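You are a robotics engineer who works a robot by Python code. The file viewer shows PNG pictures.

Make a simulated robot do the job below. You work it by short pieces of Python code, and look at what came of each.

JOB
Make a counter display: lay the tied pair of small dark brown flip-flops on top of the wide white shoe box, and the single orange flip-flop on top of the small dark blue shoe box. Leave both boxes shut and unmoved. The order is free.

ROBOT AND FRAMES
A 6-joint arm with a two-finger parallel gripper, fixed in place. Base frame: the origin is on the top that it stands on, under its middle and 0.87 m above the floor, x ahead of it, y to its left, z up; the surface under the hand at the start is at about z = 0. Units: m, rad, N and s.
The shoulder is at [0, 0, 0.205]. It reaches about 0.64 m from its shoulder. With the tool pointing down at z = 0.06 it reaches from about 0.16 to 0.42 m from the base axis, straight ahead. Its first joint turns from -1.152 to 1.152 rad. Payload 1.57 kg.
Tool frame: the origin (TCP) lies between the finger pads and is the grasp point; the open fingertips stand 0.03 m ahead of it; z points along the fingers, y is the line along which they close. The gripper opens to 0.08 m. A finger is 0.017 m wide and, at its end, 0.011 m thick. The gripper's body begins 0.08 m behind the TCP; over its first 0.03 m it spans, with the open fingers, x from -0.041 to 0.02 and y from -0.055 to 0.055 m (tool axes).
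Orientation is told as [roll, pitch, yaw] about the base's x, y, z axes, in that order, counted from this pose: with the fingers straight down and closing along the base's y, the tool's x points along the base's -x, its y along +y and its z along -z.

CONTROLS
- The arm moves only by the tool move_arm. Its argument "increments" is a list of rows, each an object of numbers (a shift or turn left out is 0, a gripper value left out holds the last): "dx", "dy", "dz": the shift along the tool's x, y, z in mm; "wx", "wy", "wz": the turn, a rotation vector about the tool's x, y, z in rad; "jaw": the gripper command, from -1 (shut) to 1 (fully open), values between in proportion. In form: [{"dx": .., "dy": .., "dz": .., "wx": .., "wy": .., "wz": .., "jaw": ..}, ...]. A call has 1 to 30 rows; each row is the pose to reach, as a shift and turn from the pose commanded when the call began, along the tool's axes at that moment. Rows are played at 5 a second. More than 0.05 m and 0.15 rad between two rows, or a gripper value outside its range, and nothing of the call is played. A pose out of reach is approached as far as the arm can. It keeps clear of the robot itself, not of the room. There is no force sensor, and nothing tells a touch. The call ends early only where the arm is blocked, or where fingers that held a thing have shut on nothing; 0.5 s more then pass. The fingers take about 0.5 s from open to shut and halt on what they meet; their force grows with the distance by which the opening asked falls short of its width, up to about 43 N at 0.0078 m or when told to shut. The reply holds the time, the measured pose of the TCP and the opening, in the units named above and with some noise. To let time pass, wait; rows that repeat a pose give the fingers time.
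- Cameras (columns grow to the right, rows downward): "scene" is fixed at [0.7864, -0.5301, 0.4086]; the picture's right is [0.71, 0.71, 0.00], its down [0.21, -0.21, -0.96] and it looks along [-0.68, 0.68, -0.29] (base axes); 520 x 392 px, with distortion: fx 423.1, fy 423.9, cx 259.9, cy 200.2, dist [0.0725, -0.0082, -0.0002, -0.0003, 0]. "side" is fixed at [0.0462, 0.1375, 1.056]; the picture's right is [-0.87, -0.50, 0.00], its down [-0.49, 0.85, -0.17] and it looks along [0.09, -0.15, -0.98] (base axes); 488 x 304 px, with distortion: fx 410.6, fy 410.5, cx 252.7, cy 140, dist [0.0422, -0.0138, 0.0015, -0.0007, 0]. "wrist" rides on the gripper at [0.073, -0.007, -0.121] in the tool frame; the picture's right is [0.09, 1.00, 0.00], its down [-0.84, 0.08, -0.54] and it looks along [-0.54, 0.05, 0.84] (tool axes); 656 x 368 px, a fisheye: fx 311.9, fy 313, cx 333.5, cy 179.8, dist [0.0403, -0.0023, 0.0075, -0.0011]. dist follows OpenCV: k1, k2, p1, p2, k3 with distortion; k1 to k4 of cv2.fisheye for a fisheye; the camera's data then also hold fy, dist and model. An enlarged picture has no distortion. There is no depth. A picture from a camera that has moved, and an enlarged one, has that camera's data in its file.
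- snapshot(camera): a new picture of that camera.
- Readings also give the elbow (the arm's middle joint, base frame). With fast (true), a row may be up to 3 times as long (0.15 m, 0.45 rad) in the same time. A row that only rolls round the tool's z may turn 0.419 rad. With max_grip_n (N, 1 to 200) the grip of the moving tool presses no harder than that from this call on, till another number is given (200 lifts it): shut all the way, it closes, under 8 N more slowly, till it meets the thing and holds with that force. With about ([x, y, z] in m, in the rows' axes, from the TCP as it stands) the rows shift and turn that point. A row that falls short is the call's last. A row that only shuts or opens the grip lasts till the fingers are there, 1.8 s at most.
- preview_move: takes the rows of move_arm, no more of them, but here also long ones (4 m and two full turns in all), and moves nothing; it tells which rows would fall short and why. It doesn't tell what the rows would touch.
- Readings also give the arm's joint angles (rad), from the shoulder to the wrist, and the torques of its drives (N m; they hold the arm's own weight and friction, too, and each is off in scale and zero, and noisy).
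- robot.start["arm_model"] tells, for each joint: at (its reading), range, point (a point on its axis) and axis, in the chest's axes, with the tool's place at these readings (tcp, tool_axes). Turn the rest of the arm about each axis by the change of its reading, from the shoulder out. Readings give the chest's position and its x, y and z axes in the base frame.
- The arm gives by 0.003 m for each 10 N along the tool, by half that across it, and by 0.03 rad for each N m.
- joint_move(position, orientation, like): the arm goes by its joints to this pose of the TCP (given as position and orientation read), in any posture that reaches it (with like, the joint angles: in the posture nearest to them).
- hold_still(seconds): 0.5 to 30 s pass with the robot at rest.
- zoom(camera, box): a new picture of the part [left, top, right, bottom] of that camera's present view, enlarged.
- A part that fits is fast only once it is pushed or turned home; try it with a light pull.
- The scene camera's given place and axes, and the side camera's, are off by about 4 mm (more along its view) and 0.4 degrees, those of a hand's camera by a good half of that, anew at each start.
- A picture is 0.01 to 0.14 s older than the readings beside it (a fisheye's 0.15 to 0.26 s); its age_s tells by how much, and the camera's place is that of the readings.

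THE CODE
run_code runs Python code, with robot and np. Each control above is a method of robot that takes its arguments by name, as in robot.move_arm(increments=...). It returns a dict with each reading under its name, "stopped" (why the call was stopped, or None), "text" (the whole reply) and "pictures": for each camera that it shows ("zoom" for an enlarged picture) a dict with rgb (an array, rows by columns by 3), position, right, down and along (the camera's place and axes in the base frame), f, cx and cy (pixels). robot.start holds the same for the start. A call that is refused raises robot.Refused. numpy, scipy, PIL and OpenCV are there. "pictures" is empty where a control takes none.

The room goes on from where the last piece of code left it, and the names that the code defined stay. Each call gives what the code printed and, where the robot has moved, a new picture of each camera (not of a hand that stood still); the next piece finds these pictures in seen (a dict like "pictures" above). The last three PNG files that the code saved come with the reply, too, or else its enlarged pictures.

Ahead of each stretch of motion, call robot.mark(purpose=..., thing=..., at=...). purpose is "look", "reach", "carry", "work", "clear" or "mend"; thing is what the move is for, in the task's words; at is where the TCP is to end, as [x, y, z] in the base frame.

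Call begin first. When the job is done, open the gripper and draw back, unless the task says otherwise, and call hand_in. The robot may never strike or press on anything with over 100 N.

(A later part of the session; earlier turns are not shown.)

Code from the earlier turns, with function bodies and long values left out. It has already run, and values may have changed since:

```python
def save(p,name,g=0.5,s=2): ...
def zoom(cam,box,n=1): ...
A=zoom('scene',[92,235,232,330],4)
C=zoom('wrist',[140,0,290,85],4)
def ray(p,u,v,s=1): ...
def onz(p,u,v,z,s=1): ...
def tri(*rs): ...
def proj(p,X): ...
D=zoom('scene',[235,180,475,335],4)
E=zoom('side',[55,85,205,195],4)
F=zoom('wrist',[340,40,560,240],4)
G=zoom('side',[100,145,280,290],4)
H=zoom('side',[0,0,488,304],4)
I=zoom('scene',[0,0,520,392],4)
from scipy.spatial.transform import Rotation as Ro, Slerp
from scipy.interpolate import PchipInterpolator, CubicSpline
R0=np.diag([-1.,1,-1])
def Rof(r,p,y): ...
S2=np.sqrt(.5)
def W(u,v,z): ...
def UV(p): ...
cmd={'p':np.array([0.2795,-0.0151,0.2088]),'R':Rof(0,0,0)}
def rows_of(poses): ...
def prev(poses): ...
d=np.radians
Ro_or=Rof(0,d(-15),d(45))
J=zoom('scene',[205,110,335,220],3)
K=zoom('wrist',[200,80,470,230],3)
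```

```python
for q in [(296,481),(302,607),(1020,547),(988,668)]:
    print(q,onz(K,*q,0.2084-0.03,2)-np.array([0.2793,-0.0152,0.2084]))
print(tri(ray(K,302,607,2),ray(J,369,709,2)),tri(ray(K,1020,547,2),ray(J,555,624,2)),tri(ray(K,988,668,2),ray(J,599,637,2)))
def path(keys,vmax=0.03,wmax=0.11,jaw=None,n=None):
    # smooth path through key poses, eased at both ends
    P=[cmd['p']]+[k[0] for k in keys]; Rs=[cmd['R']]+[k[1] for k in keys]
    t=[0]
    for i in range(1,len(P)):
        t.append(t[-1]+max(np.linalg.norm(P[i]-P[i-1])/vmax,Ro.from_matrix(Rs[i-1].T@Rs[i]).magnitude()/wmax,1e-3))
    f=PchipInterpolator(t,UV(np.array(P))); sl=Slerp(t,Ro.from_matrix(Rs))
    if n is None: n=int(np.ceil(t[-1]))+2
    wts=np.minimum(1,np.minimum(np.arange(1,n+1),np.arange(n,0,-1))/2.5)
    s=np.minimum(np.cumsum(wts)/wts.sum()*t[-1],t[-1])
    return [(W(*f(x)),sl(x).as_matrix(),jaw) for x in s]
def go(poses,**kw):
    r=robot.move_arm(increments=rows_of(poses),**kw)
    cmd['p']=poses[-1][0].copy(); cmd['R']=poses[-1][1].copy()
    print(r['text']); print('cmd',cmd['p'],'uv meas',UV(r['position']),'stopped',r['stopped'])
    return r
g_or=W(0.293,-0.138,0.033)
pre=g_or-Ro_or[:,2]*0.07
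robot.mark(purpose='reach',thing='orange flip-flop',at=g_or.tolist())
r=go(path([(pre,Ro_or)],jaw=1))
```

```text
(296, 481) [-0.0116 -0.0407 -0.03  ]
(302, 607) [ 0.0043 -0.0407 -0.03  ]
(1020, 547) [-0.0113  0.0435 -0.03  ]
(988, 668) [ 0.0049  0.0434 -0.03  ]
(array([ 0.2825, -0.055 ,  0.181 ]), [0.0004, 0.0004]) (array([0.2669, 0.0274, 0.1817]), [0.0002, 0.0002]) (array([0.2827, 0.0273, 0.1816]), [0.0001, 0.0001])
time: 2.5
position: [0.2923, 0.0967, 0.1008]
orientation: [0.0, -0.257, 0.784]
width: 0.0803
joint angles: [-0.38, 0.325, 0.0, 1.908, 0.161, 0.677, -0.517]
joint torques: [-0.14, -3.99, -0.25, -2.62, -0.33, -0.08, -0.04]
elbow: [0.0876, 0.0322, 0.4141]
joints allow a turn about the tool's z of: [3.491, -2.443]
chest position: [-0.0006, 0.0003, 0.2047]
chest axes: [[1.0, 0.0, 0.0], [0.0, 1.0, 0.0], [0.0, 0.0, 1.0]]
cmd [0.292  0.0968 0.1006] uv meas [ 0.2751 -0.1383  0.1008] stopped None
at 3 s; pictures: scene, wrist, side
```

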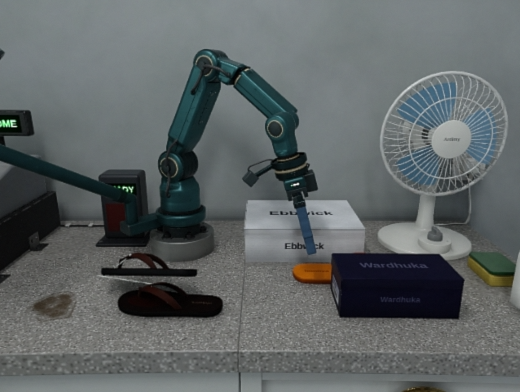

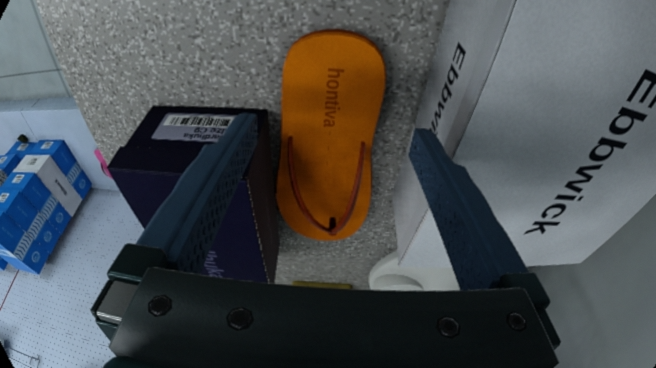

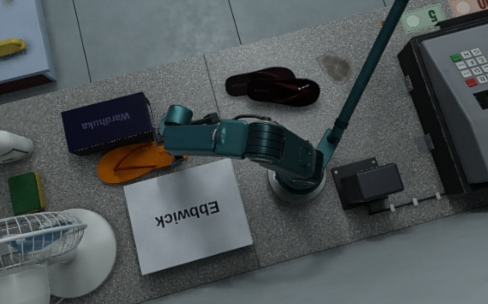

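```python
L=zoom('wrist',[225,15,445,235],3); save(L,'a.png',0.6,2)
B2=zoom('side',[220,55,330,120],4); save(B2,'b.png',0.45,2)
im=L['rgb']; m=((im[...,0]-im[...,2])>35)
for row in range(60,600,30):
    xs=np.where(m[row])[0]
    if len(xs): 
        a=UV(onz(L,xs.min()-.5,row,0.013)); b=UV(onz(L,xs.max()+.5,row,0.013))
        print(row,a,b,round(b[1]-a[1],4),round((a[1]+b[1])/2,4))
```

```text
90 [ 0.2487 -0.1603  0.013 ] [ 0.2455 -0.1276  0.013 ] 0.0327 -0.1439
120 [ 0.2561 -0.1687  0.013 ] [ 0.251  -0.1171  0.013 ] 0.0516 -0.1429
150 [ 0.2633 -0.1723  0.013 ] [ 0.2573 -0.1117  0.013 ] 0.0606 -0.142
180 [ 0.2707 -0.1741  0.013 ] [ 0.2642 -0.1083  0.013 ] 0.0658 -0.1412
210 [ 0.2786 -0.1754  0.013 ] [ 0.2716 -0.1064  0.013 ] 0.069 -0.1409
240 [ 0.2868 -0.1759  0.013 ] [ 0.2796 -0.1054  0.013 ] 0.0705 -0.1407
270 [ 0.2955 -0.1763  0.013 ] [ 0.2881 -0.1051  0.013 ] 0.0712 -0.1407
300 [ 0.3047 -0.1764  0.013 ] [ 0.2972 -0.1051  0.013 ] 0.0713 -0.1407
330 [ 0.3146 -0.1768  0.013 ] [ 0.307 -0.105  0.013] 0.0717 -0.1409
360 [ 0.3251 -0.1769  0.013 ] [ 0.3174 -0.1056  0.013 ] 0.0713 -0.1412
390 [ 0.3363 -0.177   0.013 ] [ 0.3285 -0.1055  0.013 ] 0.0715 -0.1413
420 [ 0.3484 -0.1778  0.013 ] [ 0.3404 -0.1049  0.013 ] 0.0729 -0.1413
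450 [ 0.3616 -0.1792  0.013 ] [ 0.353  -0.1026  0.013 ] 0.0766 -0.1409
480 [ 0.3757 -0.1808  0.013 ] [ 0.3665 -0.0999  0.013 ] 0.0809 -0.1403
510 [ 0.3911 -0.1825  0.013 ] [ 0.3812 -0.0972  0.013 ] 0.0852 -0.1399
540 [ 0.4076 -0.1832  0.013 ] [ 0.3972 -0.0951  0.013 ] 0.0882 -0.1392
570 [ 0.4254 -0.1825  0.013 ] [ 0.4147 -0.0935  0.013 ] 0.0891 -0.138
at 3 s; pictures: a.png, b.png
```

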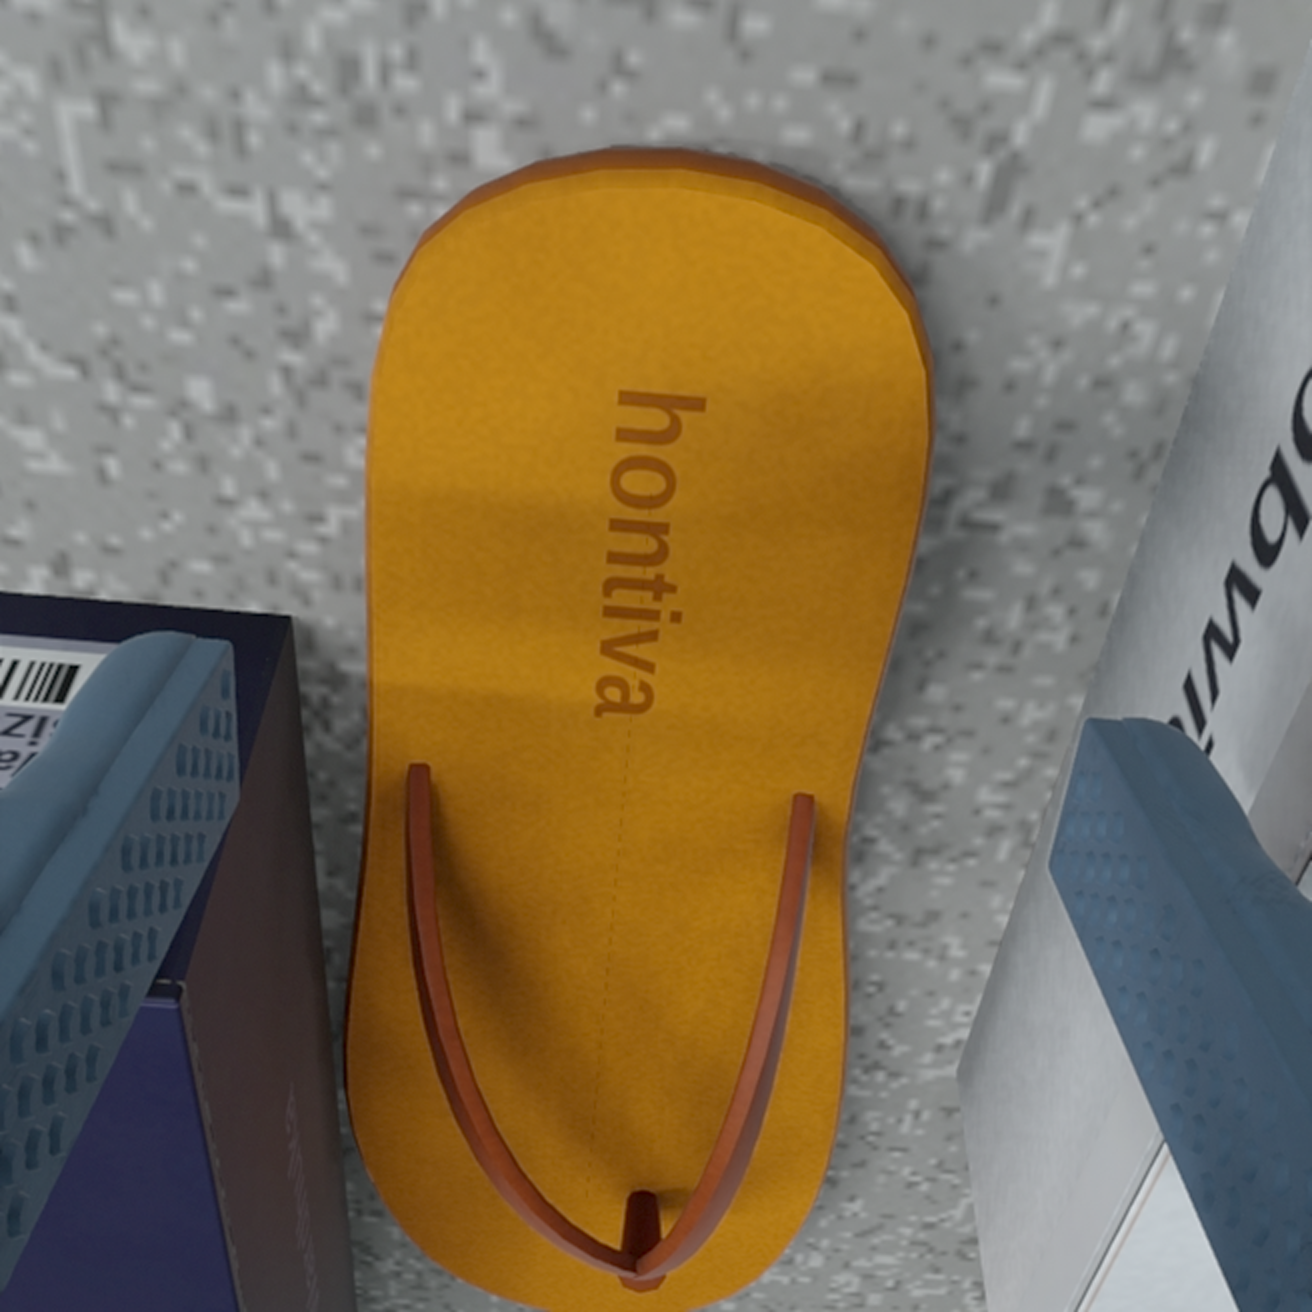

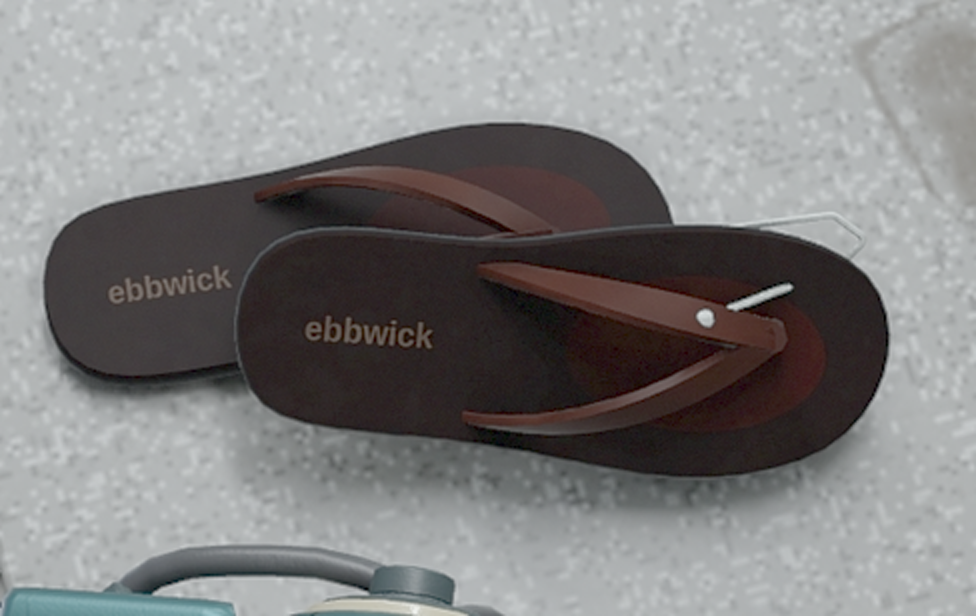

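```python
print('blue corner',UV(onz(L,291,617,0,2)))
g_or=W(0.293,-0.1415,0.033)
p=path([(g_or-Ro_or[:,2]*0.03,Ro_or),(g_or,Ro_or)],vmax=0.02,jaw=1)
p+=[(g_or,Ro_or,-1)]
r=go(p,max_grip_n=35)
M=zoom('scene',[265,215,375,300],2); save(M,'a.png',0.6,2)
```

```text
blue corner [ 0.3177 -0.1895  0.    ]
time: 4.8
position: [0.3081, 0.1062, 0.032]
orientation: [0.002, -0.257, 0.784]
width: 0.0711
joint angles: [-0.391, 0.576, 0.0, 1.89, 0.234, 0.447, -0.593]
joint torques: [-0.39, -5.54, -0.25, -1.79, -0.27, -0.28, 0.08]
elbow: [0.1324, 0.0546, 0.3821]
joints allow a turn about the tool's z of: [3.491, -2.443]
chest position: [-0.0006, 0.0003, 0.2047]
chest axes: [[1.0, 0.0, 0.0], [0.0, 1.0, 0.0], [0.0, 0.0, 1.0]]
cmd [0.3072 0.1071 0.033 ] uv meas [ 0.293  -0.1428  0.032 ] stopped None
at 5 s; pictures: scene, wrist, side, a.png
```

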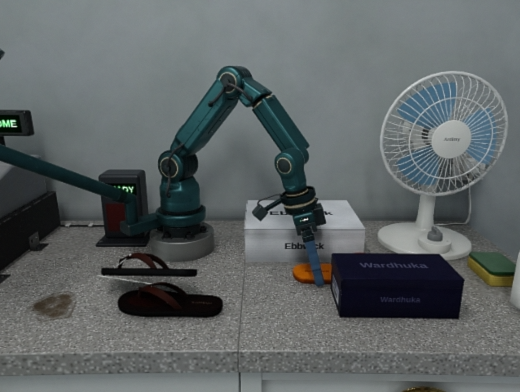

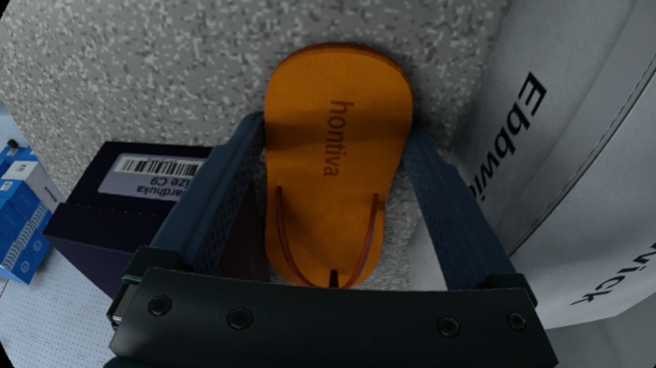

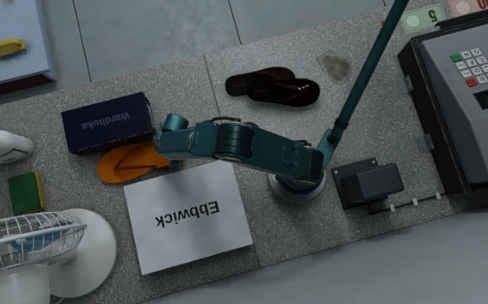

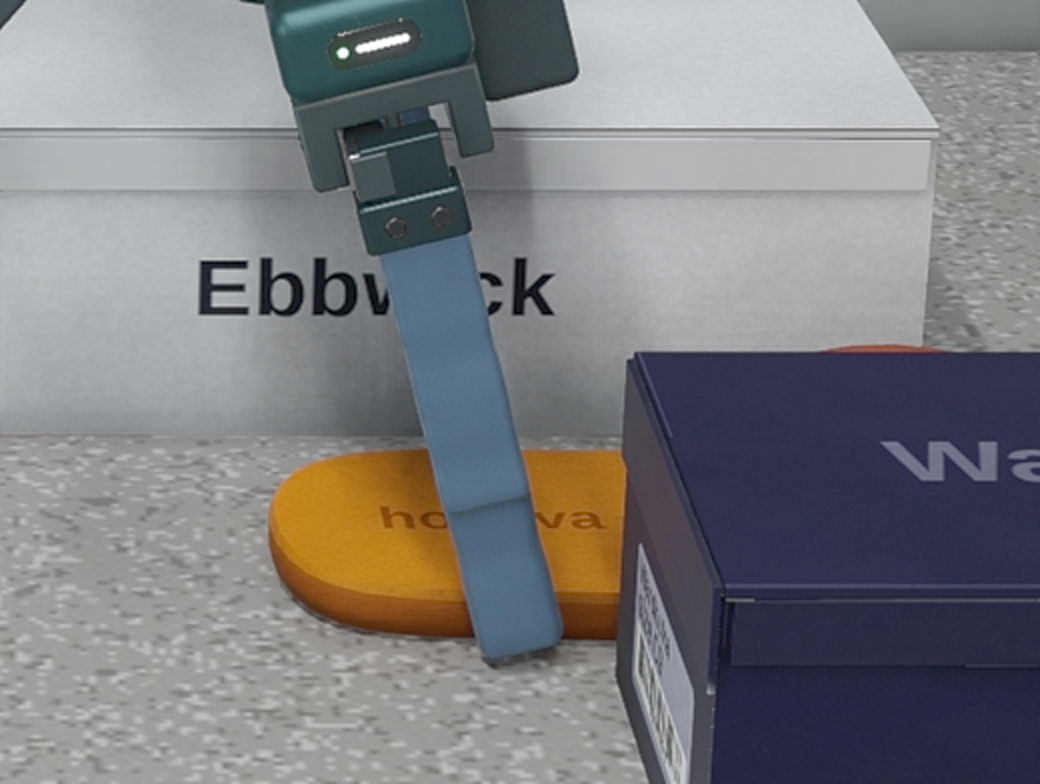

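```python
pl_or=W(0.342,-0.2405,0.109)
robot.mark(purpose='carry',thing='orange flip-flop',at=pl_or.tolist())
r=go(path([(W(0.292,-0.136,0.06),Ro_or),(W(0.294,-0.136,0.11),Ro_or),(W(0.30,-0.139,0.14),Ro_or)],vmax=0.025))
M=zoom('scene',[275,170,475,320],2); save(M,'a.png',0.6,2)
N=zoom('side',[55,85,205,195],2); save(N,'b.png',0.6,2)
```

```text
time: 6.7
position: [0.3094, 0.1151, 0.1404]
orientation: [0.0, -0.263, 0.784]
width: 0.0711
joint angles: [-0.412, 0.328, 0.0, 1.682, 0.122, 0.888, -0.438]
joint torques: [0.37, -4.96, -0.29, -3.22, -0.24, -0.21, -0.04]
elbow: [0.089, 0.0387, 0.4116]
joints allow a turn about the tool's z of: [3.316, -2.443]
chest position: [-0.0006, 0.0003, 0.2047]
chest axes: [[1.0, 0.0, 0.0], [0.0, 1.0, 0.0], [0.0, 0.0, 1.0]]
cmd [0.3104 0.1138 0.14  ] uv meas [ 0.3002 -0.1374  0.1404] stopped None
at 7 s; pictures: scene, wrist, side, a.png, b.png
```

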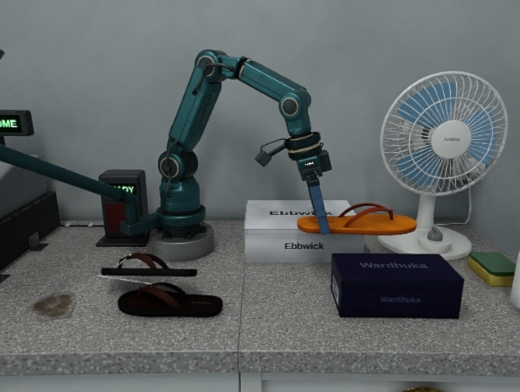

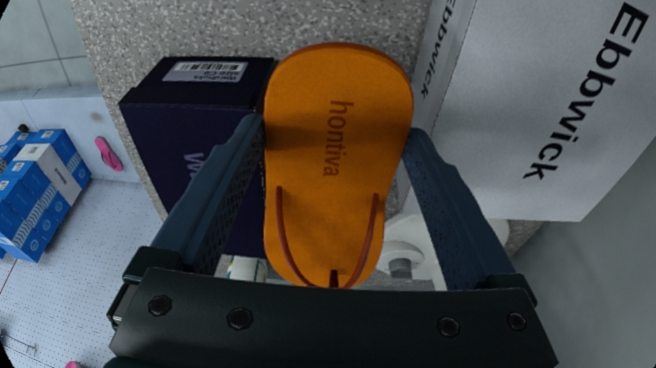

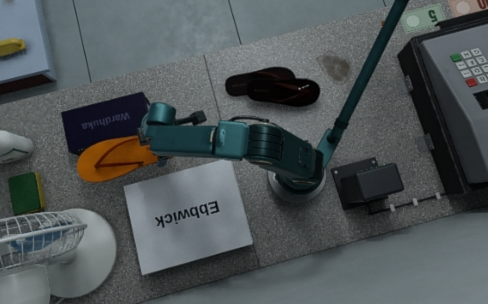

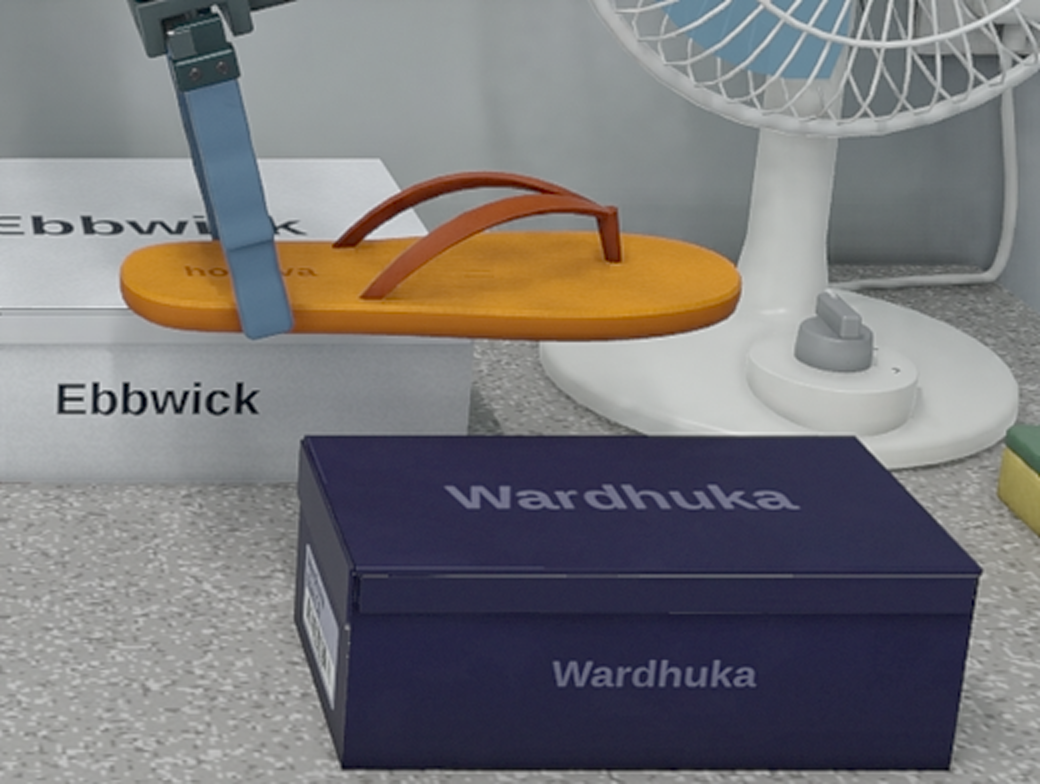

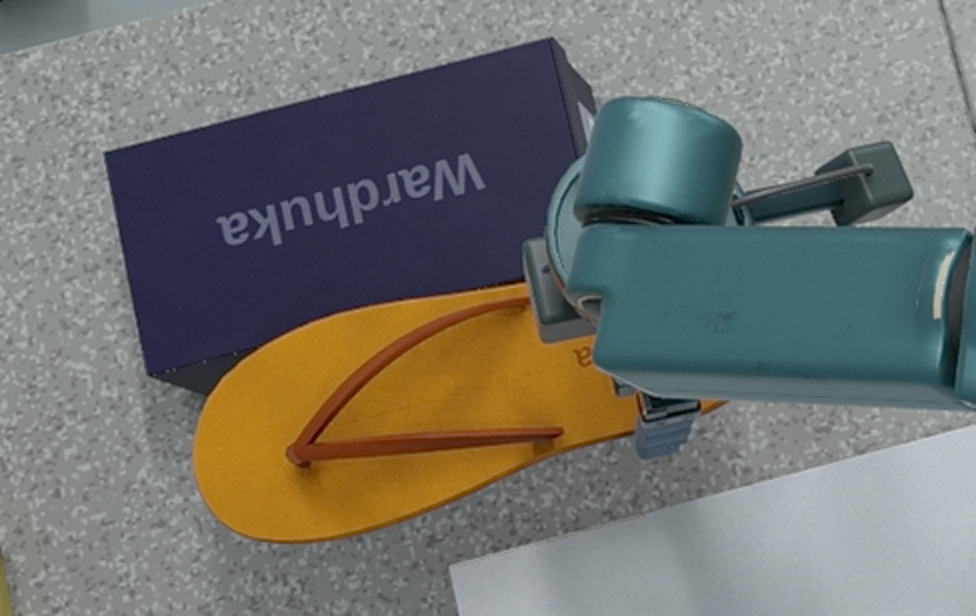

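```python
pl_or=W(0.343,-0.2412,0.1072)
p=path([(W(0.325,-0.195,0.14),Ro_or),(W(0.342,-0.2395,0.127),Ro_or),(pl_or,Ro_or)],vmax=0.02)
prev(p)
r=go(p)
M=zoom('scene',[300,190,480,325],2); save(M,'a.png',0.6,2)
N=zoom('side',[45,75,195,185],2); save(N,'b.png',0.6,2)
```

```text
every row is in reach
time: 8.8
position: [0.4124, 0.0706, 0.1088]
orientation: [0.002, -0.263, 0.784]
width: 0.0711
joint angles: [-0.192, 0.815, 0.0, 0.99, 0.162, 1.124, -0.648]
joint torques: [-0.38, -5.5, -0.18, -2.67, -0.23, -0.23, 0.02]
elbow: [0.1783, 0.037, 0.343]
joints allow a turn about the tool's z of: [3.665, -2.269]
chest position: [-0.0006, 0.0003, 0.2047]
chest axes: [[1.0, 0.0, 0.0], [0.0, 1.0, 0.0], [0.0, 0.0, 1.0]]
cmd [0.4131 0.072  0.1072] uv meas [ 0.3415 -0.2417  0.1088] stopped None
at 9 s; pictures: scene, wrist, side, a.png, b.png
```

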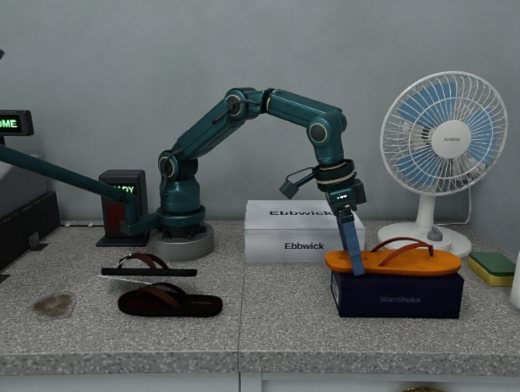

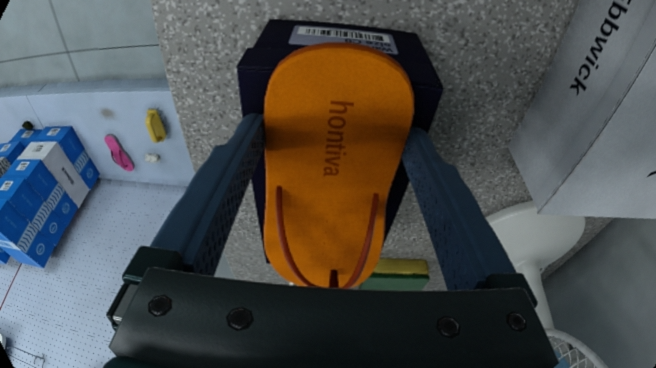

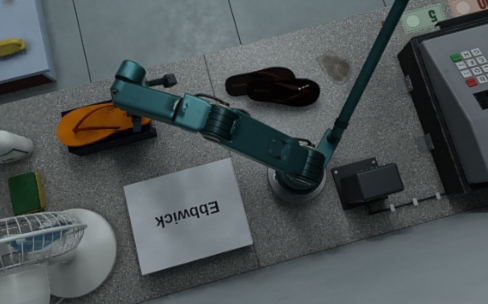

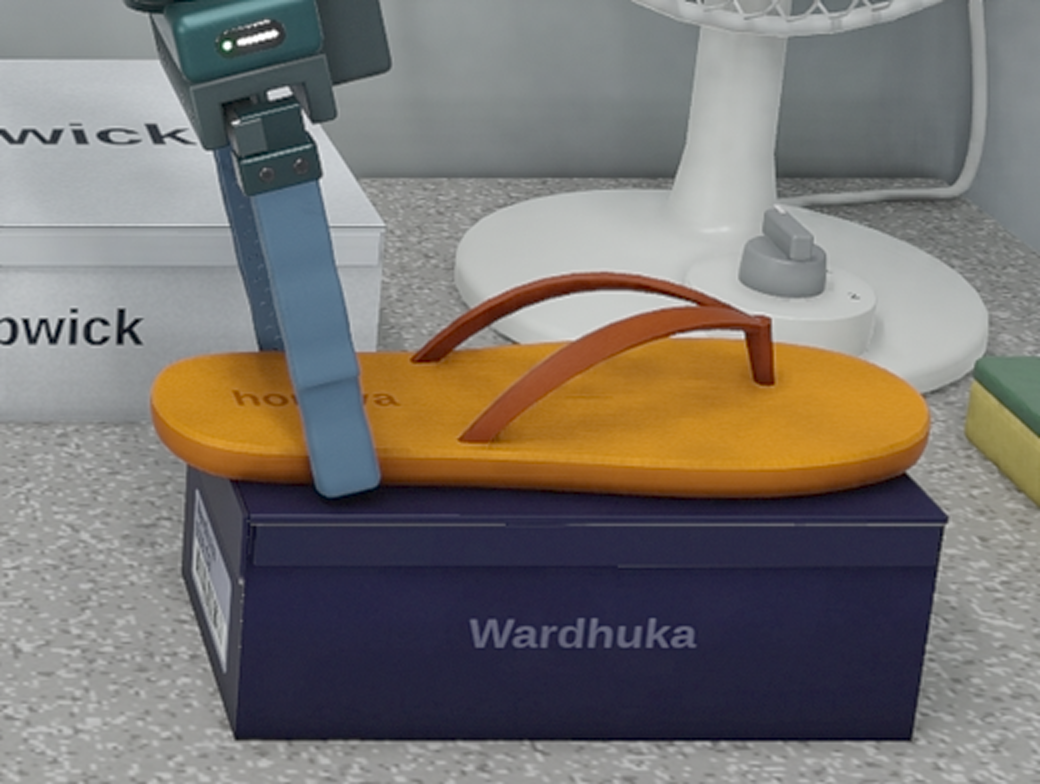

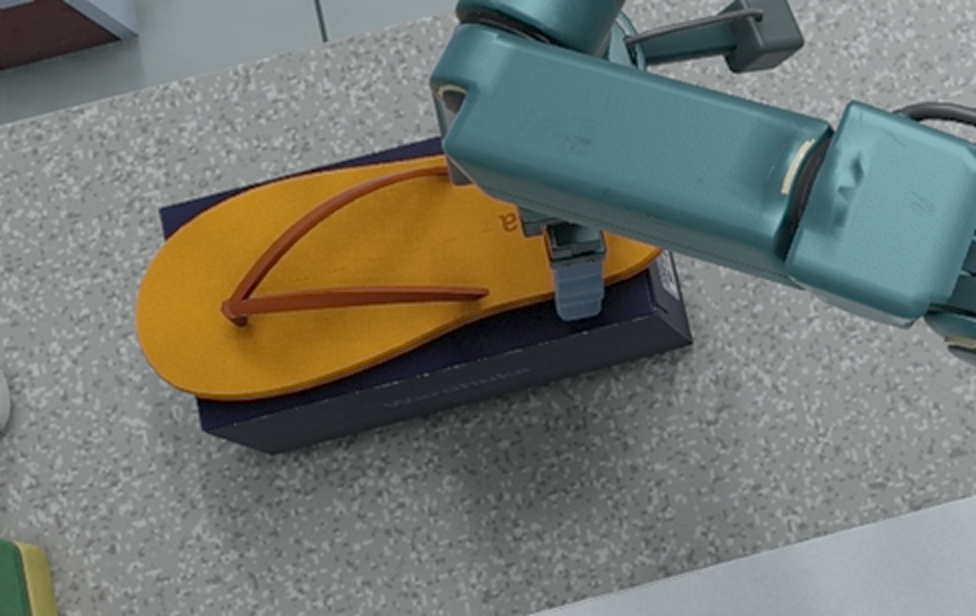

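```python
print('lower outline (side)')
for q in [(44,290),(55,240),(90,210),(150,194),(200,185),(250,177),(320,160),(400,137),(500,123),(600,140),(660,190),(673,222),(60,345),(100,373),(150,375),(200,369),(238,363)]:
    print(q,UV(onz(B2,*q,0.015,2)))
print('lower outline (wrist)')
for q in [(0,38),(200,252),(400,452),(550,618),(700,795),(860,886),(1000,812),(1040,690),(1000,570),(900,425),(797,285)]:
    print(q,UV(onz(C,*q,0.014,2)))
pts={}
for n,a,b in [('near root',(462,289),(480,270)),('far root',(562,289),(464,418)),('heel',(778,297),(236,320)),('toe',(68,285),(888,335)),('tie in',(168,281),(791,288)),('post top',(207,216),(780,333))]:
    x,e=tri(ray(A,*a,2),ray(B2,*b,2)); pts[n]=x; print(n,UV(x),e)
# plane of upper sole: seen edge-on by the scene camera
o,d1=ray(A,80,283,2);_,d2=ray(A,765,294,2); nrm=np.cross(d1,d2); nrm/=np.linalg.norm(nrm); nrm*=np.sign(nrm[2]); print('normal',UV(nrm))
def onpl(p,u,v,s=2):
    oo,dd=ray(p,u,v,s); return oo+dd*((o-oo)@nrm)/(dd@nrm)
for q in [(236,320),(260,255),(330,227),(420,233),(500,238),(600,228),(720,226),(830,250),(888,335),(850,425),(720,476),(600,463),(470,440),(320,426),(260,400)]:
    print(q,UV(onpl(B2,*q)))
```

```text
lower outline (side)
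(44, 290) [ 0.1154 -0.2728  0.015 ]
(55, 240) [ 0.1084 -0.287   0.015 ]
(90, 210) [ 0.096  -0.2933  0.015 ]
(150, 194) [ 0.0775 -0.2935  0.015 ]
(200, 185) [ 0.0624 -0.2924  0.015 ]
(250, 177) [ 0.0473 -0.2909  0.015 ]
(320, 160) [ 0.0257 -0.2907  0.015 ]
(400, 137) [ 0.0007 -0.2914  0.015 ]
(500, 123) [-0.0293 -0.2879  0.015 ]
(600, 140) [-0.0568 -0.2751  0.015 ]
(660, 190) [-0.0698 -0.2554  0.015 ]
(673, 222) [-0.0708 -0.2448  0.015 ]
(60, 345) [ 0.115  -0.2552  0.015 ]
(100, 373) [ 0.1057 -0.2438  0.015 ]
(150, 375) [ 0.0916 -0.2394  0.015 ]
(200, 369) [ 0.0768 -0.2374  0.015 ]
(238, 363) [ 0.0655 -0.2362  0.015 ]
lower outline (wrist)
(0, 38) [-0.0213 -0.2865  0.014 ]
(200, 252) [ 0.0052 -0.2874  0.014 ]
(400, 452) [ 0.0335 -0.287   0.014 ]
(550, 618) [ 0.0575 -0.2883  0.014 ]
(700, 795) [ 0.0844 -0.2909  0.014 ]
(860, 886) [ 0.1069 -0.283   0.014 ]
(1000, 812) [ 0.1134 -0.2596  0.014 ]
(1040, 690) [ 0.1065 -0.2433  0.014 ]
(1000, 570) [ 0.0932 -0.2364  0.014 ]
(900, 425) [ 0.0737 -0.2339  0.014 ]
(797, 285) [ 0.0556 -0.2321  0.014 ]
near root [-0.0071 -0.2307  0.0662] [0.0028, 0.0028]
far root [ 0.0076 -0.1945  0.0486] [0.0019, 0.0019]
heel [ 0.0665 -0.2338  0.0659] [0.0005, 0.0005]
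toe [-0.1188 -0.1882  0.0461] [0.0036, 0.0036]
tie in [-0.0902 -0.2051  0.0561] [0.0002, 0.0002]
post top [-0.0825 -0.1907  0.067 ] [0.0016, 0.0016]
normal [0.0153 0.4424 0.8967]
(236, 320) [ 0.066  -0.2336  0.0665]
(260, 255) [ 0.0551 -0.248   0.0738]
(330, 227) [ 0.0342 -0.2503  0.0753]
(420, 233) [ 0.0099 -0.2431  0.0722]
(500, 238) [-0.0119 -0.2367  0.0694]
(600, 228) [-0.0402 -0.2327  0.0679]
(720, 226) [-0.0738 -0.2254  0.0649]
(830, 250) [-0.1033 -0.2122  0.0589]
(888, 335) [-0.115  -0.1869  0.0466]
(850, 425) [-0.0992 -0.1665  0.0362]
(720, 476) [-0.0592 -0.1622  0.0334]
(600, 463) [-0.026  -0.1737  0.0386]
(470, 440) [ 0.0091 -0.1883  0.0452]
(320, 426) [ 0.0499 -0.2018  0.0511]
(260, 400) [ 0.0648 -0.2123  0.056 ]
at 9 s; pictures: none, as the robot has not moved
```

```python
print('fan rim left',[ (UV(x),e) for x,e in [tri(ray(H,258,686,3),ray(I,1144,420,3))]])
print('fan base left',UV(onz(H,347,750,0.01,3)))
print('pole',[ (UV(x),e) for x,e in [tri(ray(H,1025,380,3),ray(I,345,582,3))]])
def grasp_pose(u,v,z0,yaw,tilt):
    R=Rof(0,d(tilt),d(45+yaw))
    # finger axis passes through (u,v) at 8 mm over the support; lowest finger corner 2 mm over it
    zt=z0+0.002+0.03*np.cos(d(tilt))+0.0085*abs(np.sin(d(tilt)))
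    c=W(u,v,z0+0.008); return c+R[:,2]*(zt-c[2])/R[2,2],R
for tilt in (6,8,10):
  for uu in (0.345,0.352):
    P,R=grasp_pose(uu,0.0,0.082,-2,tilt)
    print(tilt,uu,UV(P),UV(P-R[:,2]*0.214)); prev([(P+[0,0,0.03],R),(P+[0,0,0.015],R),(P,R)])
```

```text
fan rim left [(array([0.4415, 0.0056, 0.2595]), [0.0036, 0.0036])]
fan base left [0.4739 0.0572 0.01  ]
pole [(array([-0.1155, -0.0736,  0.1594]), [0.0056, 0.0056])]
6 0.345 [ 0.3476 -0.0001  0.1147] [ 0.37   -0.0009  0.3276]
every row is in reach
6 0.352 [ 0.3546 -0.0001  0.1147] [ 0.377  -0.0009  0.3276]
every row is in reach
8 0.345 [ 0.3485 -0.0001  0.1149] [ 0.3783 -0.0012  0.3268]
every row is in reach
8 0.352 [ 0.3555 -0.0001  0.1149] [ 0.3853 -0.0012  0.3268]
every row is in reach
10 0.345 [ 0.3494 -0.0002  0.115 ] [ 0.3865 -0.0015  0.3258]
every row is in reach
10 0.352 [ 0.3564 -0.0002  0.115 ] [ 0.3935 -0.0015  0.3258]
every row is in reach
at 9 s; pictures: scene, wrist, side
```

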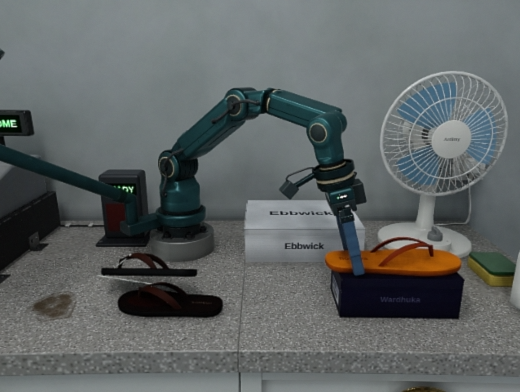

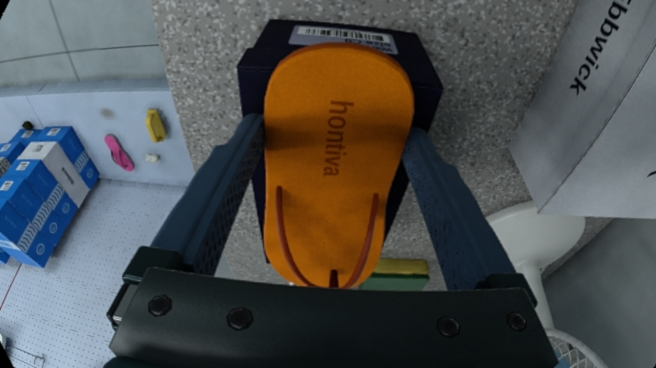

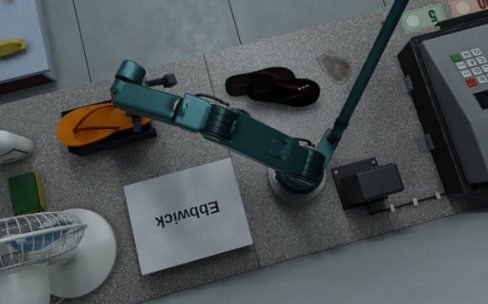

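```python
dn=pl_or+np.array([0,0,-0.002])
r=go([(dn,Ro_or,None)])
up=dn-Ro_or[:,2]*0.05
robot.mark(purpose='clear',thing='orange flip-flop',at=up.tolist())
r=go([(dn,Ro_or,1),(dn,Ro_or,1)]+path([(up,Ro_or)],vmax=0.025,jaw=1))
g_br,R_br=grasp_pose(0.076,-0.2635,0.0,-6,8)
robot.mark(purpose='reach',thing='tied pair of dark brown flip-flops',at=g_br.tolist())
pre=g_br-R_br[:,2]*0.085
r=go(path([(W(0.22,-0.252,0.16),Rof(0,d(-4),d(42))),(pre,R_br)],vmax=0.035,jaw=1))
L=zoom('wrist',[215,0,455,170],3); save(L,'a.png',0.5,2)
M=zoom('scene',[92,205,252,330],3); save(M,'b.png',0.5,2)
N=zoom('side',[45,75,195,185],2); save(N,'c.png',0.6,2)
```

```text
time: 9.4
position: [0.4125, 0.0707, 0.1087]
orientation: [0.002, -0.261, 0.787]
width: 0.0711
joint angles: [-0.192, 0.817, 0.0, 0.988, 0.161, 1.126, -0.646]
joint torques: [-0.1, -4.12, -0.21, -1.18, 0.23, -0.59, -0.1]
elbow: [0.1783, 0.037, 0.343]
joints allow a turn about the tool's z of: [3.665, -2.269]
chest position: [-0.0006, 0.0003, 0.2047]
chest axes: [[1.0, 0.0, 0.0001], [0.0, 1.0, 0.0], [-0.0001, 0.0, 1.0]]
cmd [0.4131 0.072  0.1052] uv meas [ 0.3417 -0.2417  0.1087] stopped None
time: 11.4
position: [0.4052, 0.0621, 0.1552]
orientation: [0.002, -0.263, 0.787]
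width: 0.0799
joint angles: [-0.173, 0.738, 0.0, 0.902, 0.155, 1.288, -0.641]
joint torques: [0.53, -6.8, -0.27, -3.02, -0.25, -0.07, -0.06]
elbow: [0.1673, 0.0279, 0.3577]
joints allow a turn about the tool's z of: [3.491, -2.269]
chest position: [-0.0006, 0.0003, 0.2047]
chest axes: [[1.0, 0.0, 0.0], [0.0, 1.0, 0.0], [0.0, 0.0, 1.0]]
cmd [0.4039 0.0628 0.1535] uv meas [ 0.3304 -0.2426  0.1552] stopped None
time: 13.8
position: [0.2516, -0.1229, 0.1177]
orientation: [-0.002, 0.137, 0.681]
width: 0.0799
joint angles: [0.227, 0.407, 0.0, 1.702, -0.122, 1.119, -0.85]
joint torques: [-0.34, -4.27, -0.23, -2.6, -0.52, 0.17, 0.01]
elbow: [0.1068, -0.0279, 0.4057]
joints allow a turn about the tool's z of: [3.84, -2.094]
chest position: [-0.0006, 0.0003, 0.2047]
chest axes: [[1.0, 0.0, 0.0], [0.0, 1.0, 0.0], [0.0, 0.0, 1.0]]
cmd [ 0.252  -0.1229  0.1171] uv meas [ 0.091  -0.2648  0.1177] stopped None
at 14 s; pictures: scene, wrist, side, a.png, b.png, c.png
```

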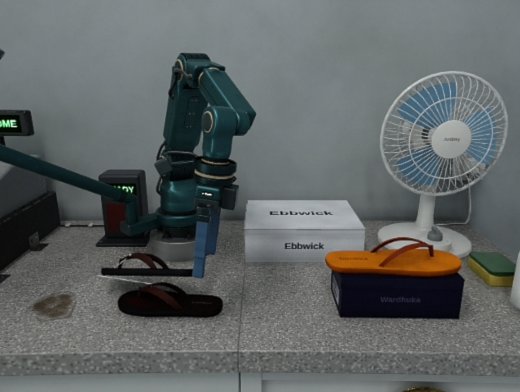

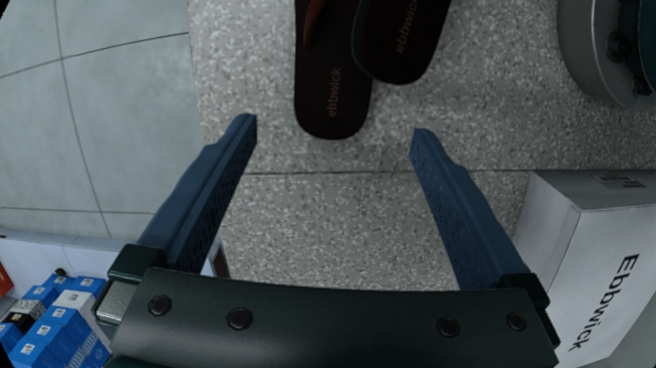

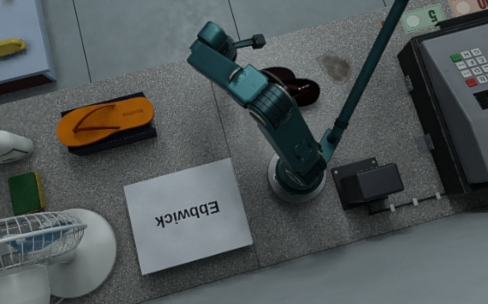

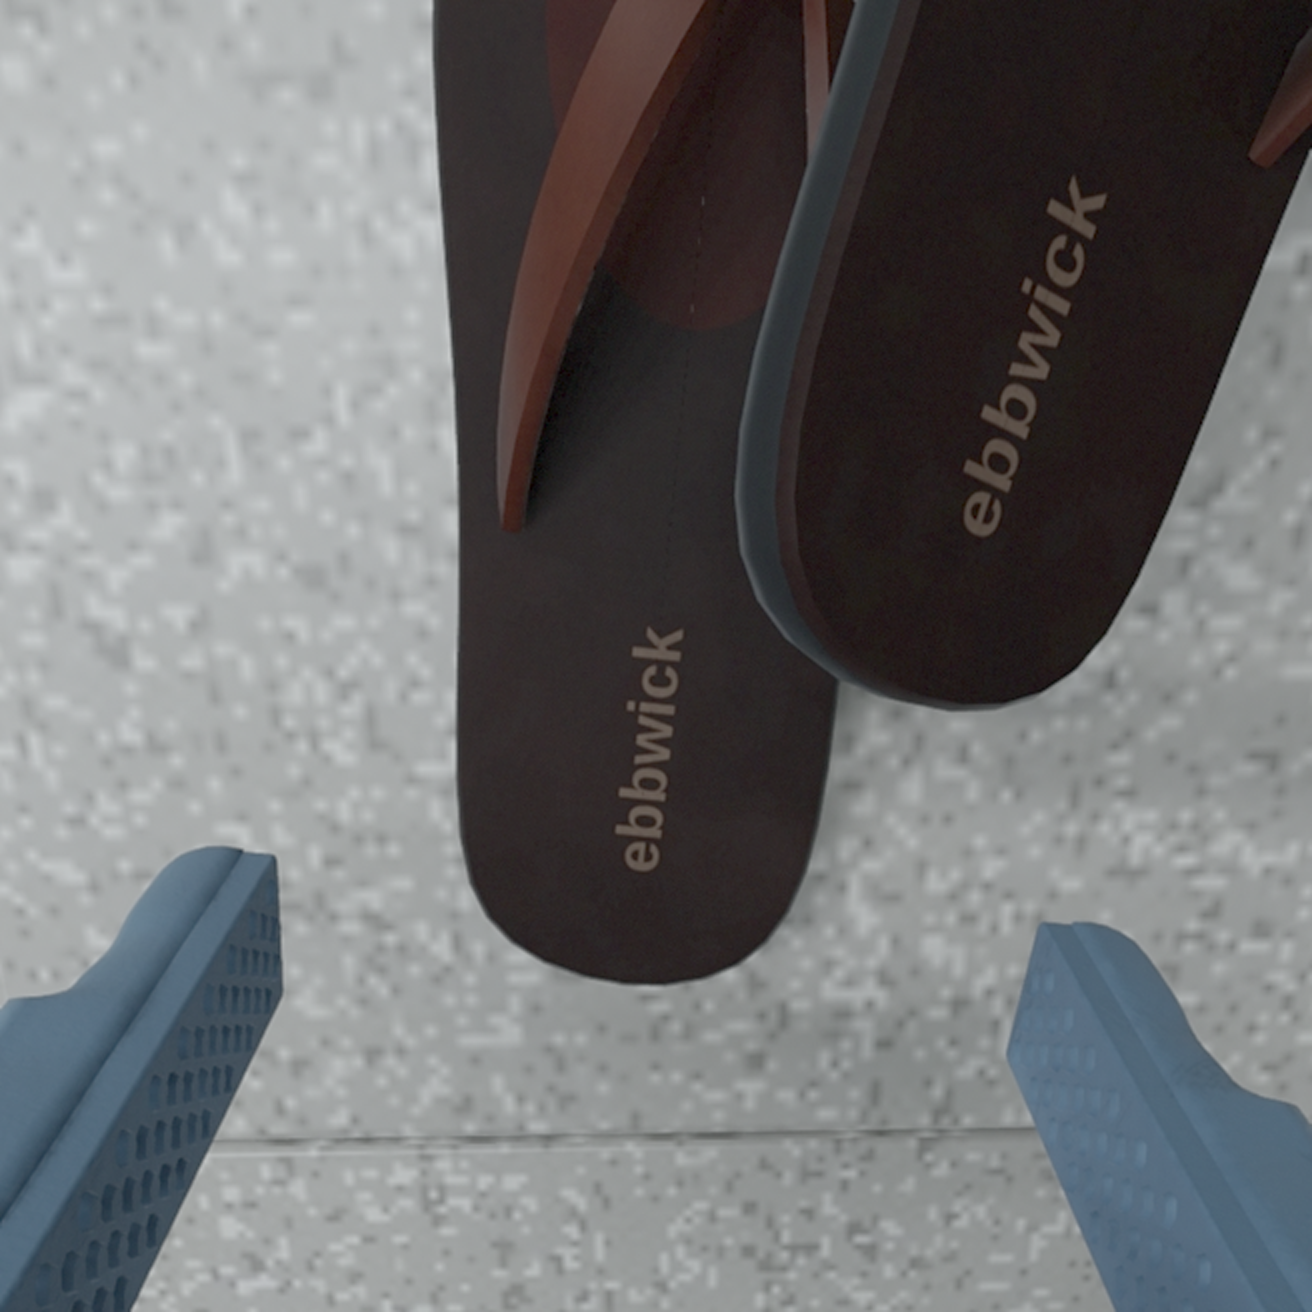

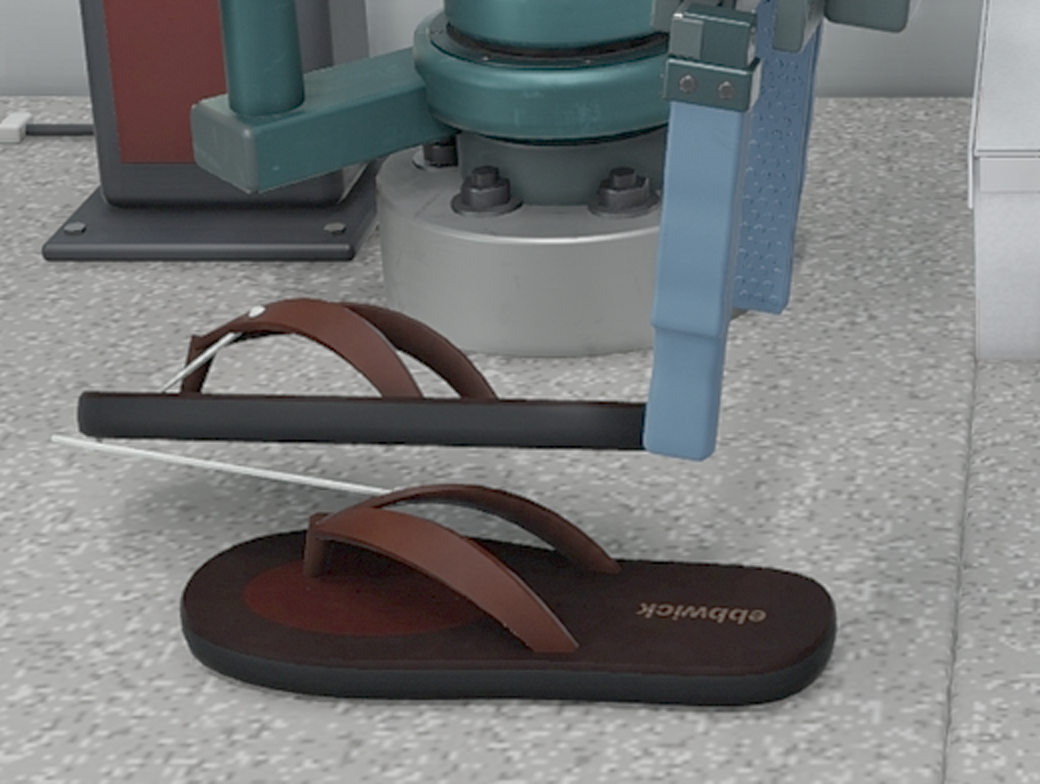

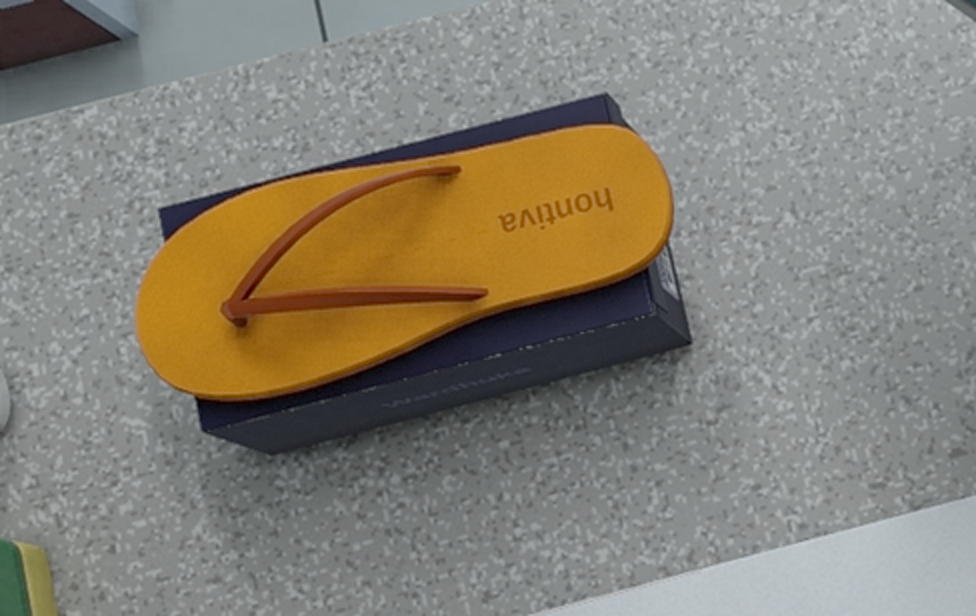

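```python
Rm=Rof(*r['orientation']); Pm=np.array(r['position'])
T=lambda X: Rm.T@(X-Pm)
for q in [(457,500),(457,600),(457,700),(456,780),(467,870),(640,985),(795,905),(820,830),(832,750),(837,690)]:
    X=onz(L,*q,0.013,2); print(q,T(X),UV(X))
print('upper')
for q in [(840,678),(900,702),(960,711),(1020,700),(1080,668),(1130,595)]:
    X=onpl(L,*q); print(q,T(X),UV(X))
print('up e',[(UV(x),e) for x,e in [tri(ray(L,982,520,2),ray(C,600,72,2))]])
print('low e',[(UV(x),e) for x,e in [tri(ray(L,642,858,2),ray(C,868,700,2))]])
print('fingers')
for q in [(276,856),(283,990),(1040,925),(1007,1053)]:
    oo,dd=ray(L,*q,2); oo=T(oo); dd=Rm.T@dd; print(oo+dd*(0.03-oo[2])/dd[2])
Fa=zoom('scene',[360,60,520,200],2); save(Fa,'a.png',0.7,2)
Fb=zoom('side',[0,195,130,304],2); save(Fb,'b.png',0.7,2)
```

```text
(457, 500) [ 0.0351 -0.0326  0.1106] [ 0.038  -0.2923  0.013 ]
(457, 600) [ 0.0216 -0.0321  0.1087] [ 0.0516 -0.2932  0.013 ]
(457, 700) [ 0.0073 -0.0316  0.1068] [ 0.066  -0.2942  0.013 ]
(456, 780) [-0.0046 -0.0313  0.1051] [ 0.078  -0.2951  0.013 ]
(467, 870) [-0.0186 -0.029   0.1032] [ 0.0923 -0.2943  0.013 ]
(640, 985) [-0.0353  0.0005  0.1008] [ 0.1121 -0.2667  0.013 ]
(795, 905) [-0.0196  0.0246  0.1029] [ 0.0989 -0.2411  0.013 ]
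(820, 830) [-0.0073  0.0269  0.1046] [ 0.0867 -0.2375  0.013 ]
(832, 750) [0.0051 0.0271 0.1063] [ 0.0743 -0.2361  0.013 ]
(837, 690) [0.014  0.0265 0.1076] [ 0.0653 -0.2357  0.013 ]
upper
(840, 678) [0.0294 0.0181 0.0508] [ 0.057  -0.2432  0.0714]
(900, 702) [0.0265 0.0262 0.0543] [ 0.0602 -0.2354  0.0675]
(960, 711) [0.0251 0.0344 0.0581] [ 0.0619 -0.2273  0.0635]
(1020, 700) [0.0261 0.0425 0.0623] [ 0.0612 -0.2191  0.0595]
(1080, 668) [0.0296 0.0503 0.0668] [ 0.058  -0.2109  0.0555]
(1130, 595) [0.038  0.0556 0.0709] [ 0.0497 -0.2048  0.0526]
up e [(array([ 0.0407, -0.2243,  0.0548]), [0.0003, 0.0003])]
low e [(array([ 0.0916, -0.2655,  0.0073]), [0.0007, 0.0007])]
fingers
[ 0.0101 -0.0428  0.03  ]
[-0.006  -0.0427  0.03  ]
[0.0098 0.0415 0.03  ]
[-0.0063  0.0415  0.03  ]
at 14 s; pictures: a.png, b.png
```

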